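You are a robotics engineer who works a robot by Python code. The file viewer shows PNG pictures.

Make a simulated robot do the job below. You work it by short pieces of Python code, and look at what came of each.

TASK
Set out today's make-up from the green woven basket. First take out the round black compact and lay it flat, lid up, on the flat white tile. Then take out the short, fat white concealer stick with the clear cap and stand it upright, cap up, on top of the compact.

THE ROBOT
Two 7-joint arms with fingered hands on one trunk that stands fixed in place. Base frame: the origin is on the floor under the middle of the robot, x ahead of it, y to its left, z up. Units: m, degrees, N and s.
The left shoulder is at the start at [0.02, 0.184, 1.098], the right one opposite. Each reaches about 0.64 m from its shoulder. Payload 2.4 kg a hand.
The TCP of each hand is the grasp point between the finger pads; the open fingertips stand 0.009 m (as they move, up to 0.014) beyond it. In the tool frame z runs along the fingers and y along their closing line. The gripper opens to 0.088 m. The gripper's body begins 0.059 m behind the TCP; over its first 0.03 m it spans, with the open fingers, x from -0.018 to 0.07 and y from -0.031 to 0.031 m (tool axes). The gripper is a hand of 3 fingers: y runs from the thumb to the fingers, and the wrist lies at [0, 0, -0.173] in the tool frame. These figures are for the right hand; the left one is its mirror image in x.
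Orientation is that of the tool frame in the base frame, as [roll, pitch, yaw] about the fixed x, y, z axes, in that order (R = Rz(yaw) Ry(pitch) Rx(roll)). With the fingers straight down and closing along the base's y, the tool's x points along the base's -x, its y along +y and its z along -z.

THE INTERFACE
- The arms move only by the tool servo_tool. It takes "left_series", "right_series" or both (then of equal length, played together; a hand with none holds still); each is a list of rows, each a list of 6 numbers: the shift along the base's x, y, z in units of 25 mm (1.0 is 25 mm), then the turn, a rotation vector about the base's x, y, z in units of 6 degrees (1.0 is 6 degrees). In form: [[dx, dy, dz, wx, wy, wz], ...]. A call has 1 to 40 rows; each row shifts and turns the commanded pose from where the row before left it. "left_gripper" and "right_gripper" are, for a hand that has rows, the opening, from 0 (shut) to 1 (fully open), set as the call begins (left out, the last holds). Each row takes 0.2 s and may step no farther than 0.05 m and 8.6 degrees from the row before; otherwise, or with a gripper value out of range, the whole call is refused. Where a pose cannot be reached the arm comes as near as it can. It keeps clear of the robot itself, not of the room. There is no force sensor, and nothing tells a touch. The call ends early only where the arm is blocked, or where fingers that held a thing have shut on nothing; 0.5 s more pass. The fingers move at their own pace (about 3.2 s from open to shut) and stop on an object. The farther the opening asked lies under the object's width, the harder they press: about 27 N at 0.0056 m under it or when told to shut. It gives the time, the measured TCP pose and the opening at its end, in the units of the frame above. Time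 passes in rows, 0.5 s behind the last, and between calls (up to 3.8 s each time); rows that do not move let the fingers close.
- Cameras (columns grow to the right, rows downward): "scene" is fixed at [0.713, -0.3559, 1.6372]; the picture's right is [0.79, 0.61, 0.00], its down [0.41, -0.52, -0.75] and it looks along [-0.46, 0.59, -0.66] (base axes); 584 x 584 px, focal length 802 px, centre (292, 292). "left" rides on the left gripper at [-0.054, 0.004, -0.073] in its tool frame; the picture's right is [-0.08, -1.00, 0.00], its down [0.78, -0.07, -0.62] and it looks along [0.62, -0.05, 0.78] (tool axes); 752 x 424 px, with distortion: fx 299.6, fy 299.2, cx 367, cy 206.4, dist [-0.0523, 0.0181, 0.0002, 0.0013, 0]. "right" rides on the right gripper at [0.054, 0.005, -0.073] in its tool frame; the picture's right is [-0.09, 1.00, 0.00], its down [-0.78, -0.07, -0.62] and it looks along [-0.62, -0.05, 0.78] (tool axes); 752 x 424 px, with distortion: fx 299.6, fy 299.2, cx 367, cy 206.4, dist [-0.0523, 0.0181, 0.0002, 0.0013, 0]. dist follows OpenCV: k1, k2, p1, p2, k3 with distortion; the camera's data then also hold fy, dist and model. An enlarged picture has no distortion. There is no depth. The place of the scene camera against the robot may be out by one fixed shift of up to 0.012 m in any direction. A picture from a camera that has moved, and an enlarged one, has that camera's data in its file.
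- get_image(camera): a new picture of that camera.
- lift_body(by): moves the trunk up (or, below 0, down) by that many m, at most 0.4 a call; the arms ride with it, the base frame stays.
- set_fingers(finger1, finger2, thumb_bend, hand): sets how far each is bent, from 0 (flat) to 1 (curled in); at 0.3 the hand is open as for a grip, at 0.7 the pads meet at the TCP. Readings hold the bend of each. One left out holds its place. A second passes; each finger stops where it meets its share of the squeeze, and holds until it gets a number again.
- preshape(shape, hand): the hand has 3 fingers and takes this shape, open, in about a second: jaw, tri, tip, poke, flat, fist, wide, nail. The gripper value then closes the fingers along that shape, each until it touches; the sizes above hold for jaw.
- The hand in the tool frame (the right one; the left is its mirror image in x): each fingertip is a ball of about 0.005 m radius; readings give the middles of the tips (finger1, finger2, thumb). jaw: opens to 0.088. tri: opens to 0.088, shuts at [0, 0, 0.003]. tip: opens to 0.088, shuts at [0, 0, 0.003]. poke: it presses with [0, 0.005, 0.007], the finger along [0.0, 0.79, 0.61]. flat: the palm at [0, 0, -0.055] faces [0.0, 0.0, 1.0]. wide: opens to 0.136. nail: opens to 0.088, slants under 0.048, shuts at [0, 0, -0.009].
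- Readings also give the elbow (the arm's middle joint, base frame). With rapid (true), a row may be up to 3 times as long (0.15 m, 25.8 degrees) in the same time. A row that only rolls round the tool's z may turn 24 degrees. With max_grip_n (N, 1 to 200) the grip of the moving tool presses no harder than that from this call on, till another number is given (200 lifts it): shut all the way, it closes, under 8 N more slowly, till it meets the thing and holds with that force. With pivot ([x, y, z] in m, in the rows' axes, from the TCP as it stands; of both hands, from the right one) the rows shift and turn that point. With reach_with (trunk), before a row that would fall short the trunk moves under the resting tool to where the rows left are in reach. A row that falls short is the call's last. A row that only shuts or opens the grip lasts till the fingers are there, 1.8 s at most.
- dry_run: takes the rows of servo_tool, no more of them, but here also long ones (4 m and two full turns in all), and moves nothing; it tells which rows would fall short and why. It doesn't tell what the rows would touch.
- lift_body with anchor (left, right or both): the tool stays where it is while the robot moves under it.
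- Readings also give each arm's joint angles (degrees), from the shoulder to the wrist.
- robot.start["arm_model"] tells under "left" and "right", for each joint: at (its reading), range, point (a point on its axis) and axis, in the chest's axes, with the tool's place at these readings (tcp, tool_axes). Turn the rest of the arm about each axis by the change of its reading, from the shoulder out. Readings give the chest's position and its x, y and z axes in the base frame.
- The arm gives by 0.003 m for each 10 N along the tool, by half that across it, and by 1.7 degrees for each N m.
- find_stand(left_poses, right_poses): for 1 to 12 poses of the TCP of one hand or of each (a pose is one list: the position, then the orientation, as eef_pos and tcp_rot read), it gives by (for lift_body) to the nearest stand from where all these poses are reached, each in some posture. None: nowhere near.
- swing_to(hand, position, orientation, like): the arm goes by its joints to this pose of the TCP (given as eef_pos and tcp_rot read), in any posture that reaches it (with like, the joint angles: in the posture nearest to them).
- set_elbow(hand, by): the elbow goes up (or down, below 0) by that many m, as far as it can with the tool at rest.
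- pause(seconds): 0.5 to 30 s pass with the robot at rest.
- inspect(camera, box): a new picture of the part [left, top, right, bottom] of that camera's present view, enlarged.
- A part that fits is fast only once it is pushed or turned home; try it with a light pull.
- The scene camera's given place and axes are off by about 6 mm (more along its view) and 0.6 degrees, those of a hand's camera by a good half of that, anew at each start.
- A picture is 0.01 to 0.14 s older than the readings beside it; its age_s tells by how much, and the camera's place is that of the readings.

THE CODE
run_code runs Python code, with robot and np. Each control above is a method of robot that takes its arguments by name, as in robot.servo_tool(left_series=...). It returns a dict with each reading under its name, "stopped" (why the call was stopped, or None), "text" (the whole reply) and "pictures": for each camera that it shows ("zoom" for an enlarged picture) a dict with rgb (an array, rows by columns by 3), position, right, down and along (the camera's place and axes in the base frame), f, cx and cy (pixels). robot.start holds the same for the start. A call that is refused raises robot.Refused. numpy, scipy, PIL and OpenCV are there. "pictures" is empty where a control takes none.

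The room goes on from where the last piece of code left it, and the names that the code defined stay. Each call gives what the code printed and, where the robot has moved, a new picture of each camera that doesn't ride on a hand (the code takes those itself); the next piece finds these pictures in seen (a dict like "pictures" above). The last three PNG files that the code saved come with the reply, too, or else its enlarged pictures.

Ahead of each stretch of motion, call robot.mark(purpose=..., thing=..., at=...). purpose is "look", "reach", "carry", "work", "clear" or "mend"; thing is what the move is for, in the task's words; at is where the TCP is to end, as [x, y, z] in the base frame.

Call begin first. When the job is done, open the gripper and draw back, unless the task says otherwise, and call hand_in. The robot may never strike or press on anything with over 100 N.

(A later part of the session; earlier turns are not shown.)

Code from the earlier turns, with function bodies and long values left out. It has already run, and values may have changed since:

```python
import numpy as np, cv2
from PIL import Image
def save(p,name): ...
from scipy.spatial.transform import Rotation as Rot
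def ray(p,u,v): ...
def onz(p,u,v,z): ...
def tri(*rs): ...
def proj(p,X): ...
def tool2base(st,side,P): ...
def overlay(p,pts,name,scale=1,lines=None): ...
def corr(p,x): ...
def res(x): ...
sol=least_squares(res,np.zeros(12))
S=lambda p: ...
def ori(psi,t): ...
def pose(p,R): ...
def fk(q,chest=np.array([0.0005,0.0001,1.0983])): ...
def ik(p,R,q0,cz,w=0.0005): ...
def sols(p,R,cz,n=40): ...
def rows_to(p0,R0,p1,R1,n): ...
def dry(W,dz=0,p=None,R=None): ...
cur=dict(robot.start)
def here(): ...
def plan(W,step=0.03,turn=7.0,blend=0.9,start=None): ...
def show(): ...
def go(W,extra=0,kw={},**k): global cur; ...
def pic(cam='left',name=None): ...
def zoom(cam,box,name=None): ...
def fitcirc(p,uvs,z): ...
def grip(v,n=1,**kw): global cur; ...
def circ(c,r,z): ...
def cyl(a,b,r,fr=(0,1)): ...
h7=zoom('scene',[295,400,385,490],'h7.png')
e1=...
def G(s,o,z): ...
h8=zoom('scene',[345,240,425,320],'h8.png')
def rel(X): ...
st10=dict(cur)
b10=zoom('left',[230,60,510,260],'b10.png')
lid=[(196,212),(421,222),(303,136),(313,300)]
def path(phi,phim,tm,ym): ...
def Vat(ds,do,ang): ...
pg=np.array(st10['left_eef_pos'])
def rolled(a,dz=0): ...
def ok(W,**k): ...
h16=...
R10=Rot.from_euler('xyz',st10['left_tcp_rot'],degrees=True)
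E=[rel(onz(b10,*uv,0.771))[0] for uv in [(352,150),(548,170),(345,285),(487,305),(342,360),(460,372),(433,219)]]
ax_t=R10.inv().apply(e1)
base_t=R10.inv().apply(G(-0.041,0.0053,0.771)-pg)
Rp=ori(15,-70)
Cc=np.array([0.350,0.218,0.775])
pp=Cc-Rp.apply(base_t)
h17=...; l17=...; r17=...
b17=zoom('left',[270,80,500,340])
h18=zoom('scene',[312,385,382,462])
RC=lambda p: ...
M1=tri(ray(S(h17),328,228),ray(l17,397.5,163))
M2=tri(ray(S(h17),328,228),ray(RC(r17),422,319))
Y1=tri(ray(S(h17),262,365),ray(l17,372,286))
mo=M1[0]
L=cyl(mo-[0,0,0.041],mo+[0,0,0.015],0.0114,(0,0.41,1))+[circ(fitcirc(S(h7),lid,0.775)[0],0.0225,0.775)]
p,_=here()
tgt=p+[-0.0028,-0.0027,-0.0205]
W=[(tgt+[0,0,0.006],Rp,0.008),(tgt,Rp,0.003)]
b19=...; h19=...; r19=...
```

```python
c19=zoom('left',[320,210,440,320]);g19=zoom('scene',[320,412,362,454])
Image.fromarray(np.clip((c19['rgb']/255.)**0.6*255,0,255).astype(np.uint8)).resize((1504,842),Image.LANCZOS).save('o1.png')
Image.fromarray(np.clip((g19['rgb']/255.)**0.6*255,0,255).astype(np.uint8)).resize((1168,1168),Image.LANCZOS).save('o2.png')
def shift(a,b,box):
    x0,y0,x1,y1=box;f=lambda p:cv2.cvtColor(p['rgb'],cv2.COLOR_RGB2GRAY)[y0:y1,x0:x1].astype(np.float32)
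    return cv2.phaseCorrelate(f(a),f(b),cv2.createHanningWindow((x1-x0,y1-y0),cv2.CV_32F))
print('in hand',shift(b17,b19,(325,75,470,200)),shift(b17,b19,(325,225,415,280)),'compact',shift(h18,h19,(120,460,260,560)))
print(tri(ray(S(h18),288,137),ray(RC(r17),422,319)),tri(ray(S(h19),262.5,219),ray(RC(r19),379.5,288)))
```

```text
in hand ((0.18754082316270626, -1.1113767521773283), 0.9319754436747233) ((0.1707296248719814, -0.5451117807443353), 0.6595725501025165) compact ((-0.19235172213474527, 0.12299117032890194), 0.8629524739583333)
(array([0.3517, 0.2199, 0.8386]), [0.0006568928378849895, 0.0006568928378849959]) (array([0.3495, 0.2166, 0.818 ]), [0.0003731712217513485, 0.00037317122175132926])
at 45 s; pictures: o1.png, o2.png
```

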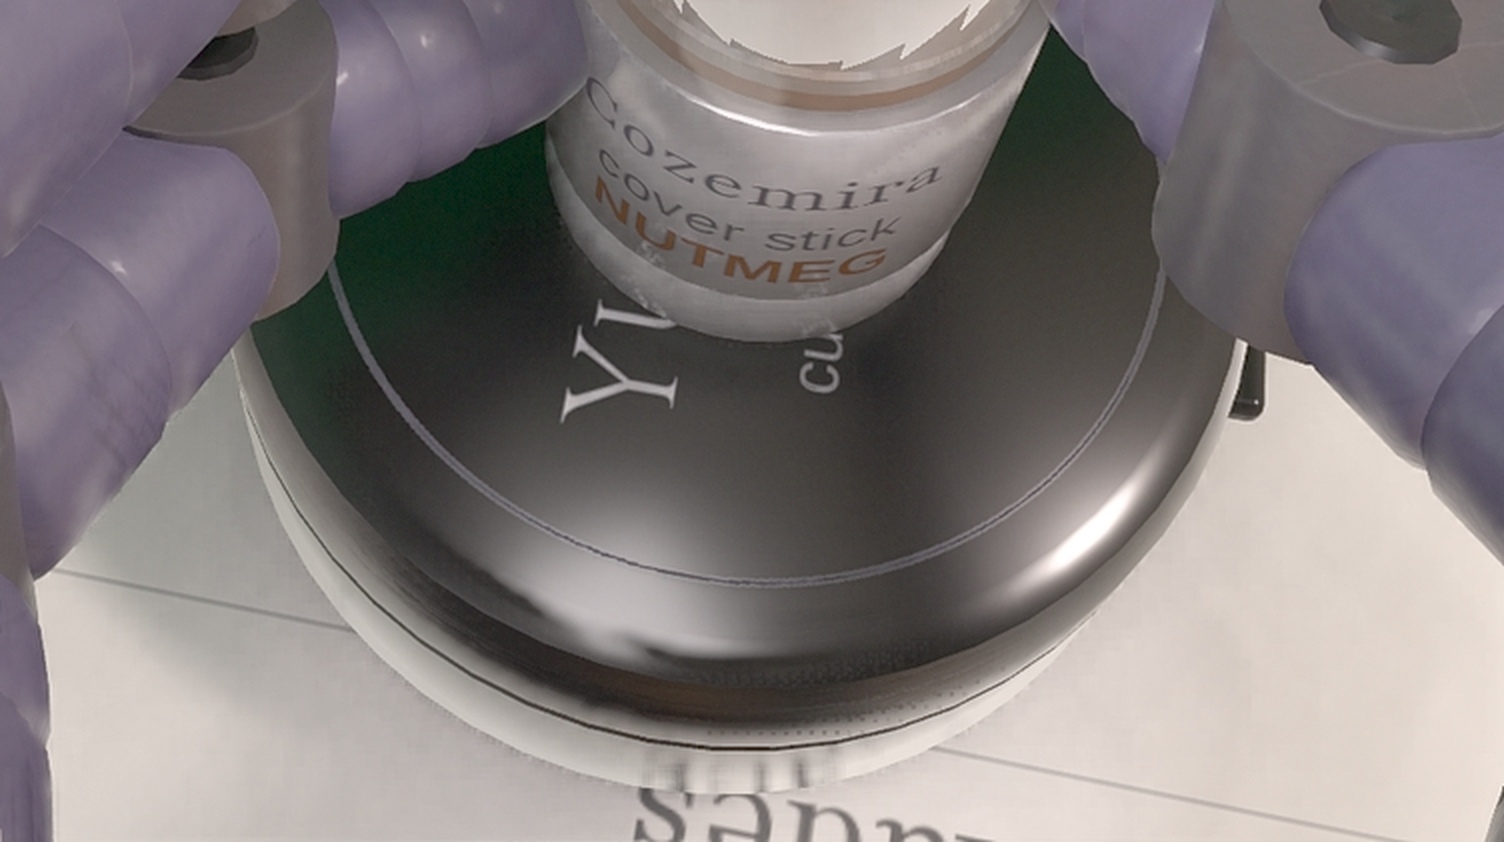

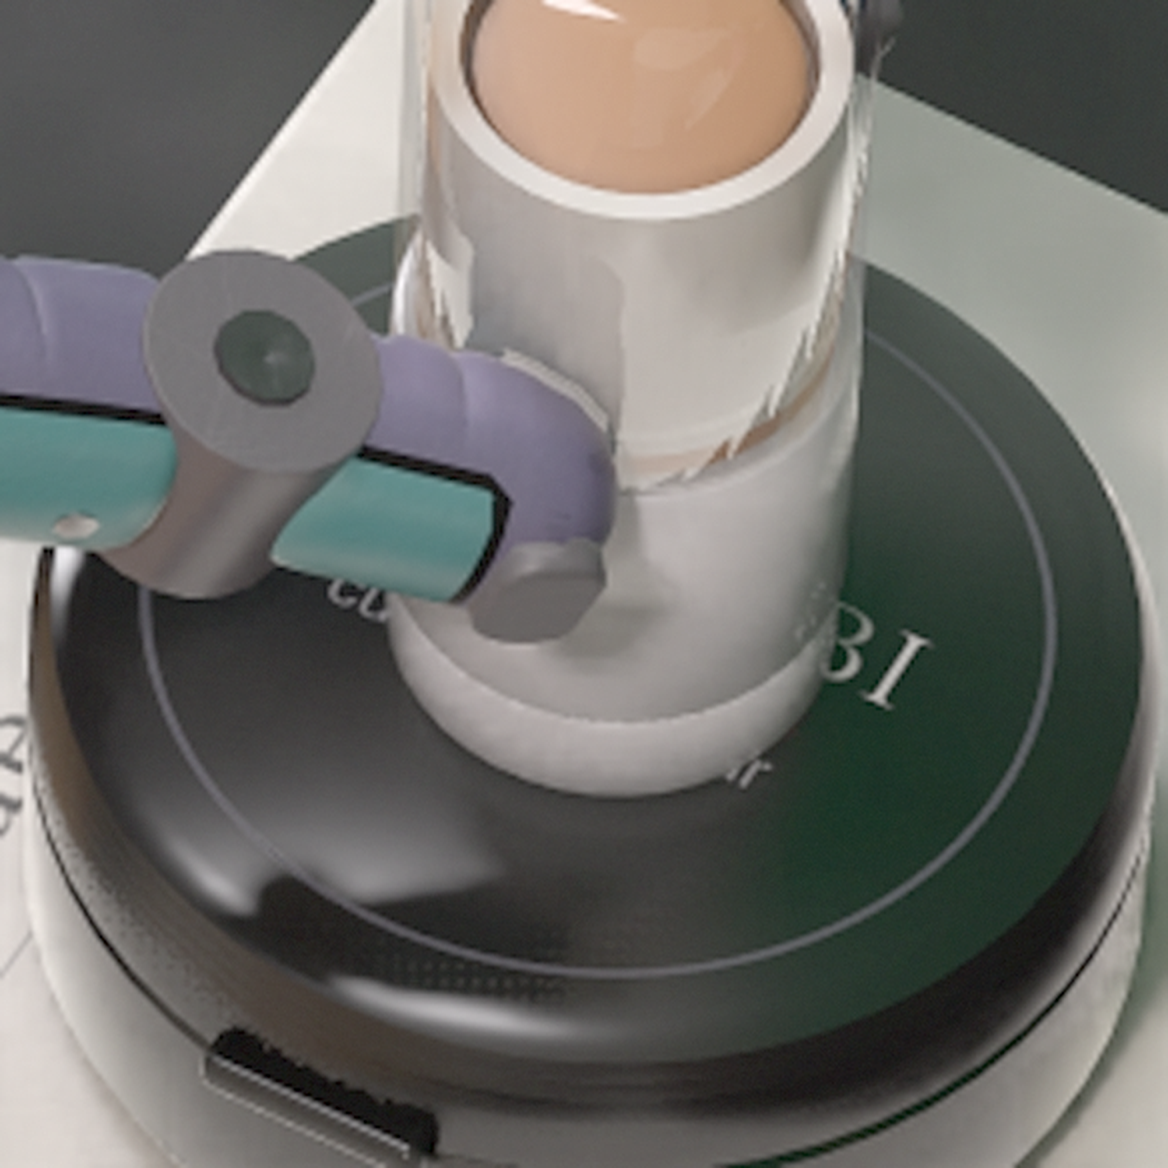

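```python
p,_=here();zt_=Rp.apply([0,0,1])
back=p-0.07*zt_+[0,-0.003,0.02]
robot.mark(purpose='clear',thing='white concealer stick',at=[float(a) for a in back+[0,0,0.07]])
r=robot.set_fingers(thumb_bend=0.44,hand='left');cur={**cur,**r};show()
h20=zoom('scene',[312,385,382,462],'h20.png')
r=robot.set_fingers(finger1=0.54,finger2=0.54,hand='left');cur={**cur,**r};show()
h21=zoom('scene',[312,385,382,462],'h21.png')
l21=pic('left','l21.png')
```

```text
{'stopped': None, 'time_s': 45.6, 'left_eef_pos': [0.3429, 0.2219, 0.8012], 'left_tcp_rot': [179.3, 69.7, -165.8], 'left_width': 0.0289, 'left_bend': [0.68, 0.68, 0.45], 'left_fingertips': [[-0.0084, 0.0075, 0.0027], [0.0084, 0.0068, 0.0036], [-0.0004, -0.0354, 0.0031]], 'left_joint angles': [83.3, 29.1, 24.5, 115.9, -7.1, 97.2, 63.1], 'left_elbow': [0.2281, 0.2924, 1.0495], 'chest position': [-0.0007, 0.0009, 1.0971]}
{'stopped': None, 'time_s': 46.7, 'left_eef_pos': [0.3429, 0.2219, 0.8013], 'left_tcp_rot': [179.3, 69.7, -165.8], 'left_width': 0.0426, 'left_bend': [0.55, 0.55, 0.46], 'left_fingertips': [[-0.0077, 0.0225, 0.0032], [0.0074, 0.0217, 0.0036], [-0.0004, -0.0354, 0.0031]], 'left_joint angles': [83.3, 29.1, 24.5, 115.9, -7.1, 97.2, 63.2], 'left_elbow': [0.2281, 0.2924, 1.0495], 'chest position': [-0.0007, 0.0009, 1.0971]}
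at 47 s; pictures: scene, h20.png, h21.png, l21.png
```

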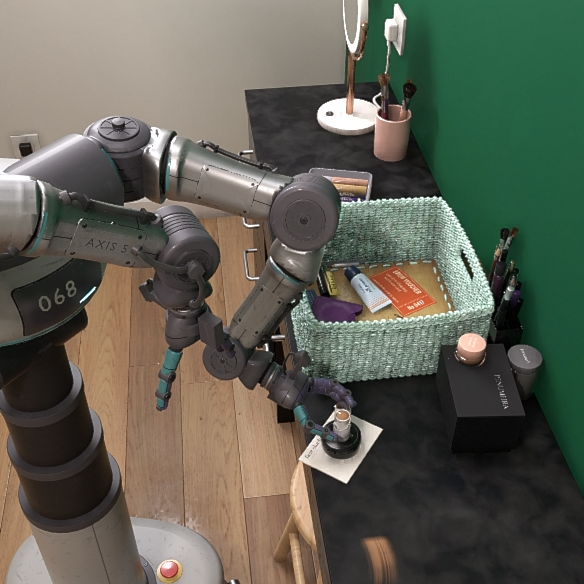

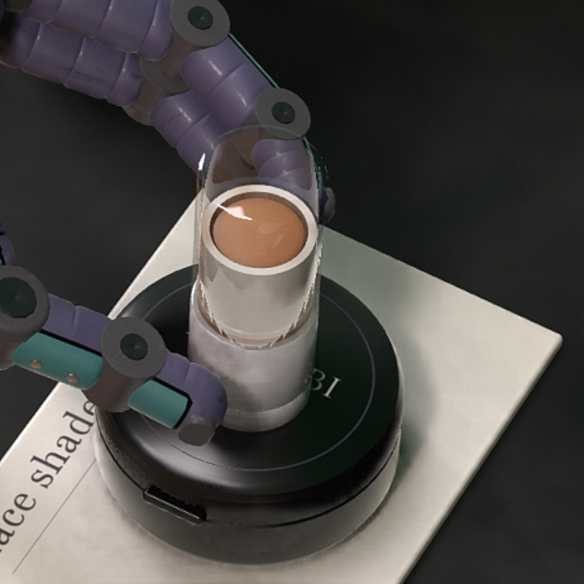

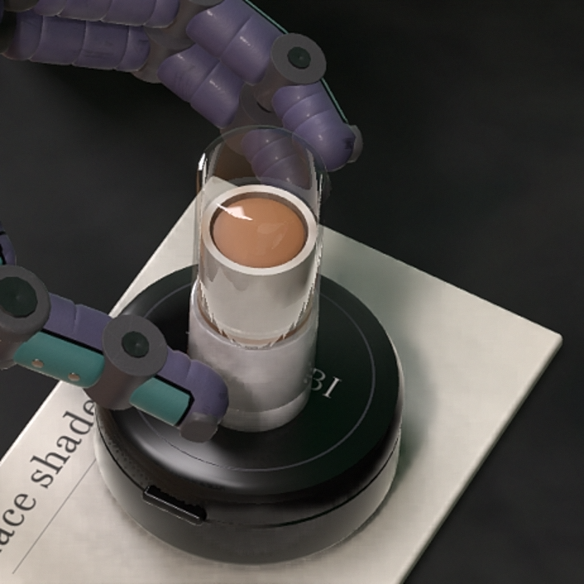

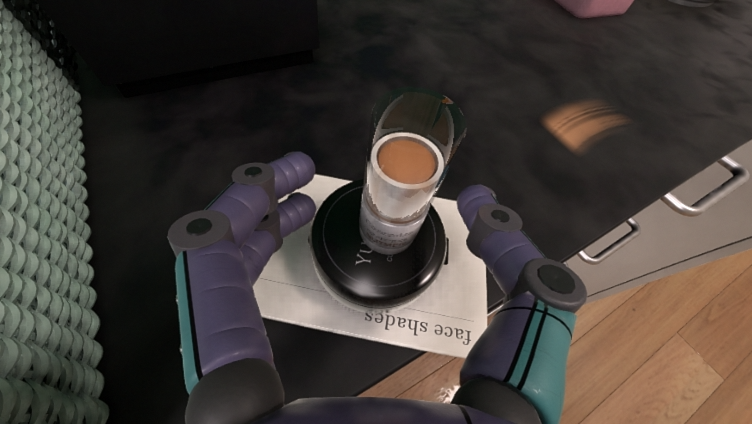

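```python
p,_=here();hz=np.array([np.cos(np.radians(15)),np.sin(np.radians(15)),0])
Wa=[(p-0.022*hz+[0,-0.001,0.055],ori(15,-64),0.018)]
Wb=[(p-0.03*hz+[0,-0.005,0.14],ori(15,-40))]
if ok(Wa+Wb,blend=0.5):
    robot.mark(purpose='clear',thing='white concealer stick',at=[float(a) for a in Wb[0][0]])
    r=go(Wa,blend=0.5)
    r=go(Wb,blend=0.7,step=0.02,kw=dict(left_gripper=1.0))
    f1=zoom('scene',[290,385,395,490],'f1.png')
    f2=zoom('scene',[280,180,500,400],'f2.png')
    f3=pic('left','f3.png')
```

```text
left hand would fall short: row 7, 8 (row 7: joint 4 at its end (1 is at the shoulder); short by 0.025 m and 7.0 degrees; the last pose is in reach with the trunk moved by 0.05 m; with reach_with the robot looks for a place from which the rows are in reach)
at 47 s; pictures: scene
```

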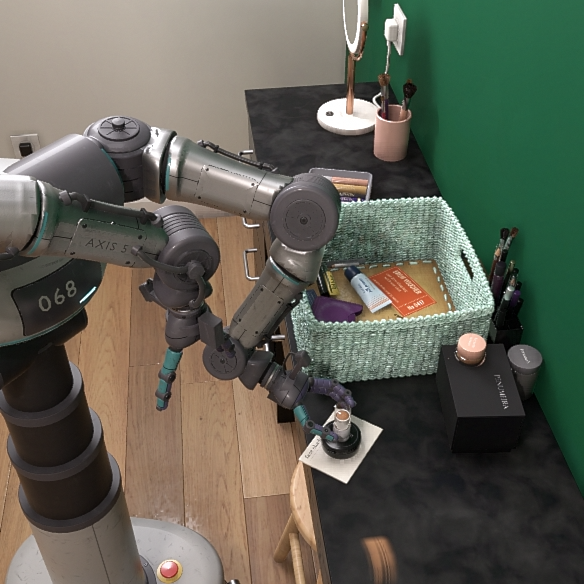

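```python
robot.mark(purpose='clear',thing='white concealer stick',at=[float(a) for a in p-0.025*hz+[0,-0.004,0.14]])
r=robot.lift_body(by=0.09);cur={**cur,**r};show()
Wb=[(p-0.025*hz+[0,-0.004,0.14],Rp)]
if ok(Wb,blend=0.7,step=0.012):
    r=go(Wb,blend=0.7,step=0.012,kw=dict(left_gripper=1.0))
f1=zoom('scene',[290,385,395,490],'f1.png')
f2=zoom('scene',[280,180,500,400],'f2.png')
f3=pic('left','f3.png')
```

```text
{'stopped': None, 'time_s': 48.4, 'left_eef_pos': [0.3433, 0.2222, 0.8905], 'left_tcp_rot': [179.3, 69.7, -165.7], 'left_width': 0.043, 'left_bend': [0.54, 0.54, 0.46], 'left_fingertips': [[-0.0081, 0.0228, 0.003], [0.0085, 0.0225, 0.0026], [-0.0004, -0.0354, 0.0031]], 'left_joint angles': [83.0, 28.9, 24.4, 115.6, -7.1, 97.2, 63.5], 'left_elbow': [0.2304, 0.2899, 1.136], 'chest position': [0.0002, -0.0001, 1.1872]}
every row is in reach
8 rows
{'stopped': None, 'time_s': 50.2, 'left_eef_pos': [0.3186, 0.2094, 0.9422], 'left_tcp_rot': [-180.0, 70.3, -164.4], 'left_width': 0.088, 'left_bend': [0.3, 0.3, 0.3], 'left_fingertips': [[-0.0082, 0.0489, 0.0041], [0.0083, 0.049, 0.0041], [0.0, -0.0501, 0.0027]], 'left_joint angles': [90.5, 31.1, 24.8, 132.1, -5.1, 107.2, 59.7], 'left_elbow': [0.2327, 0.2994, 1.1662], 'chest position': [0.0002, -0.0001, 1.1872]}
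at 50 s; pictures: scene, f1.png, f2.png, f3.png
```

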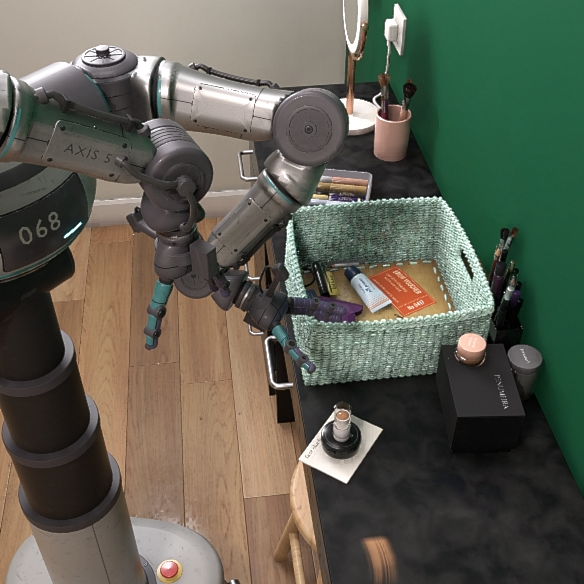

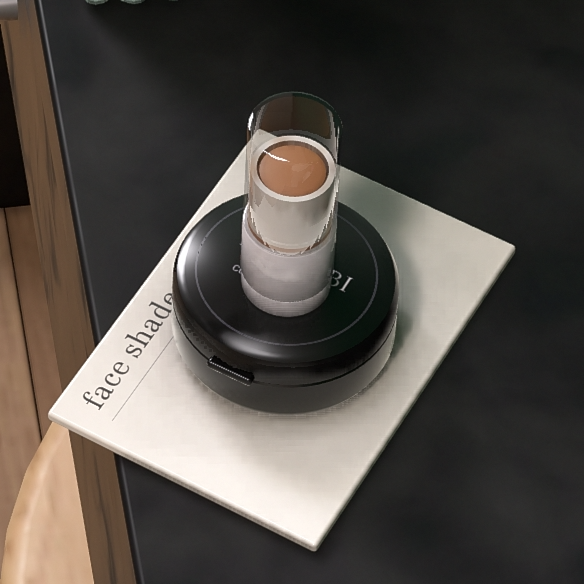

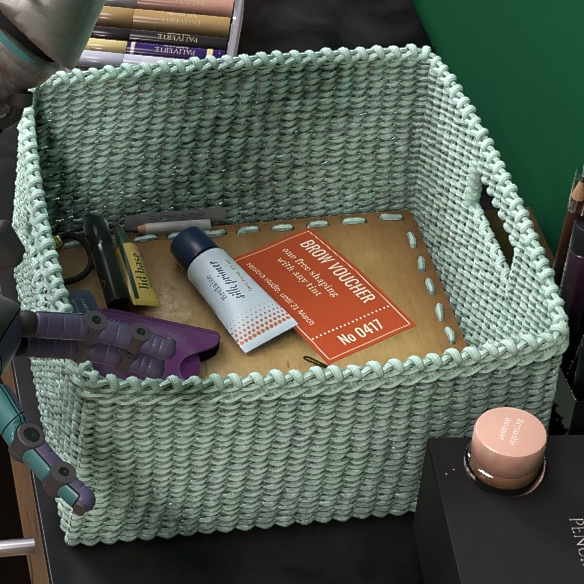

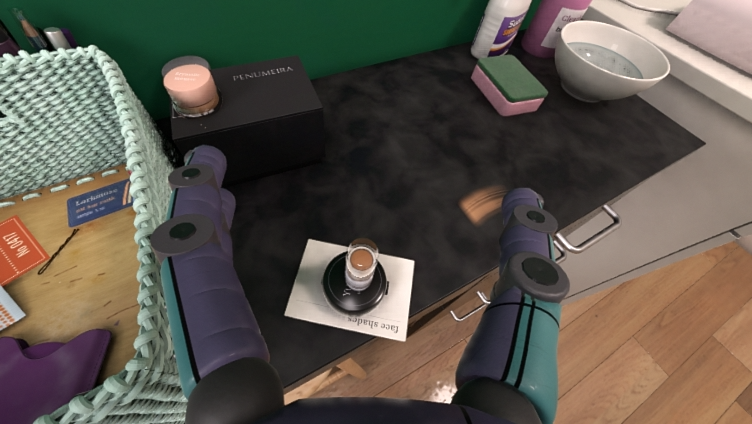

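Request:
hand_in()

```text
Handed in.
```

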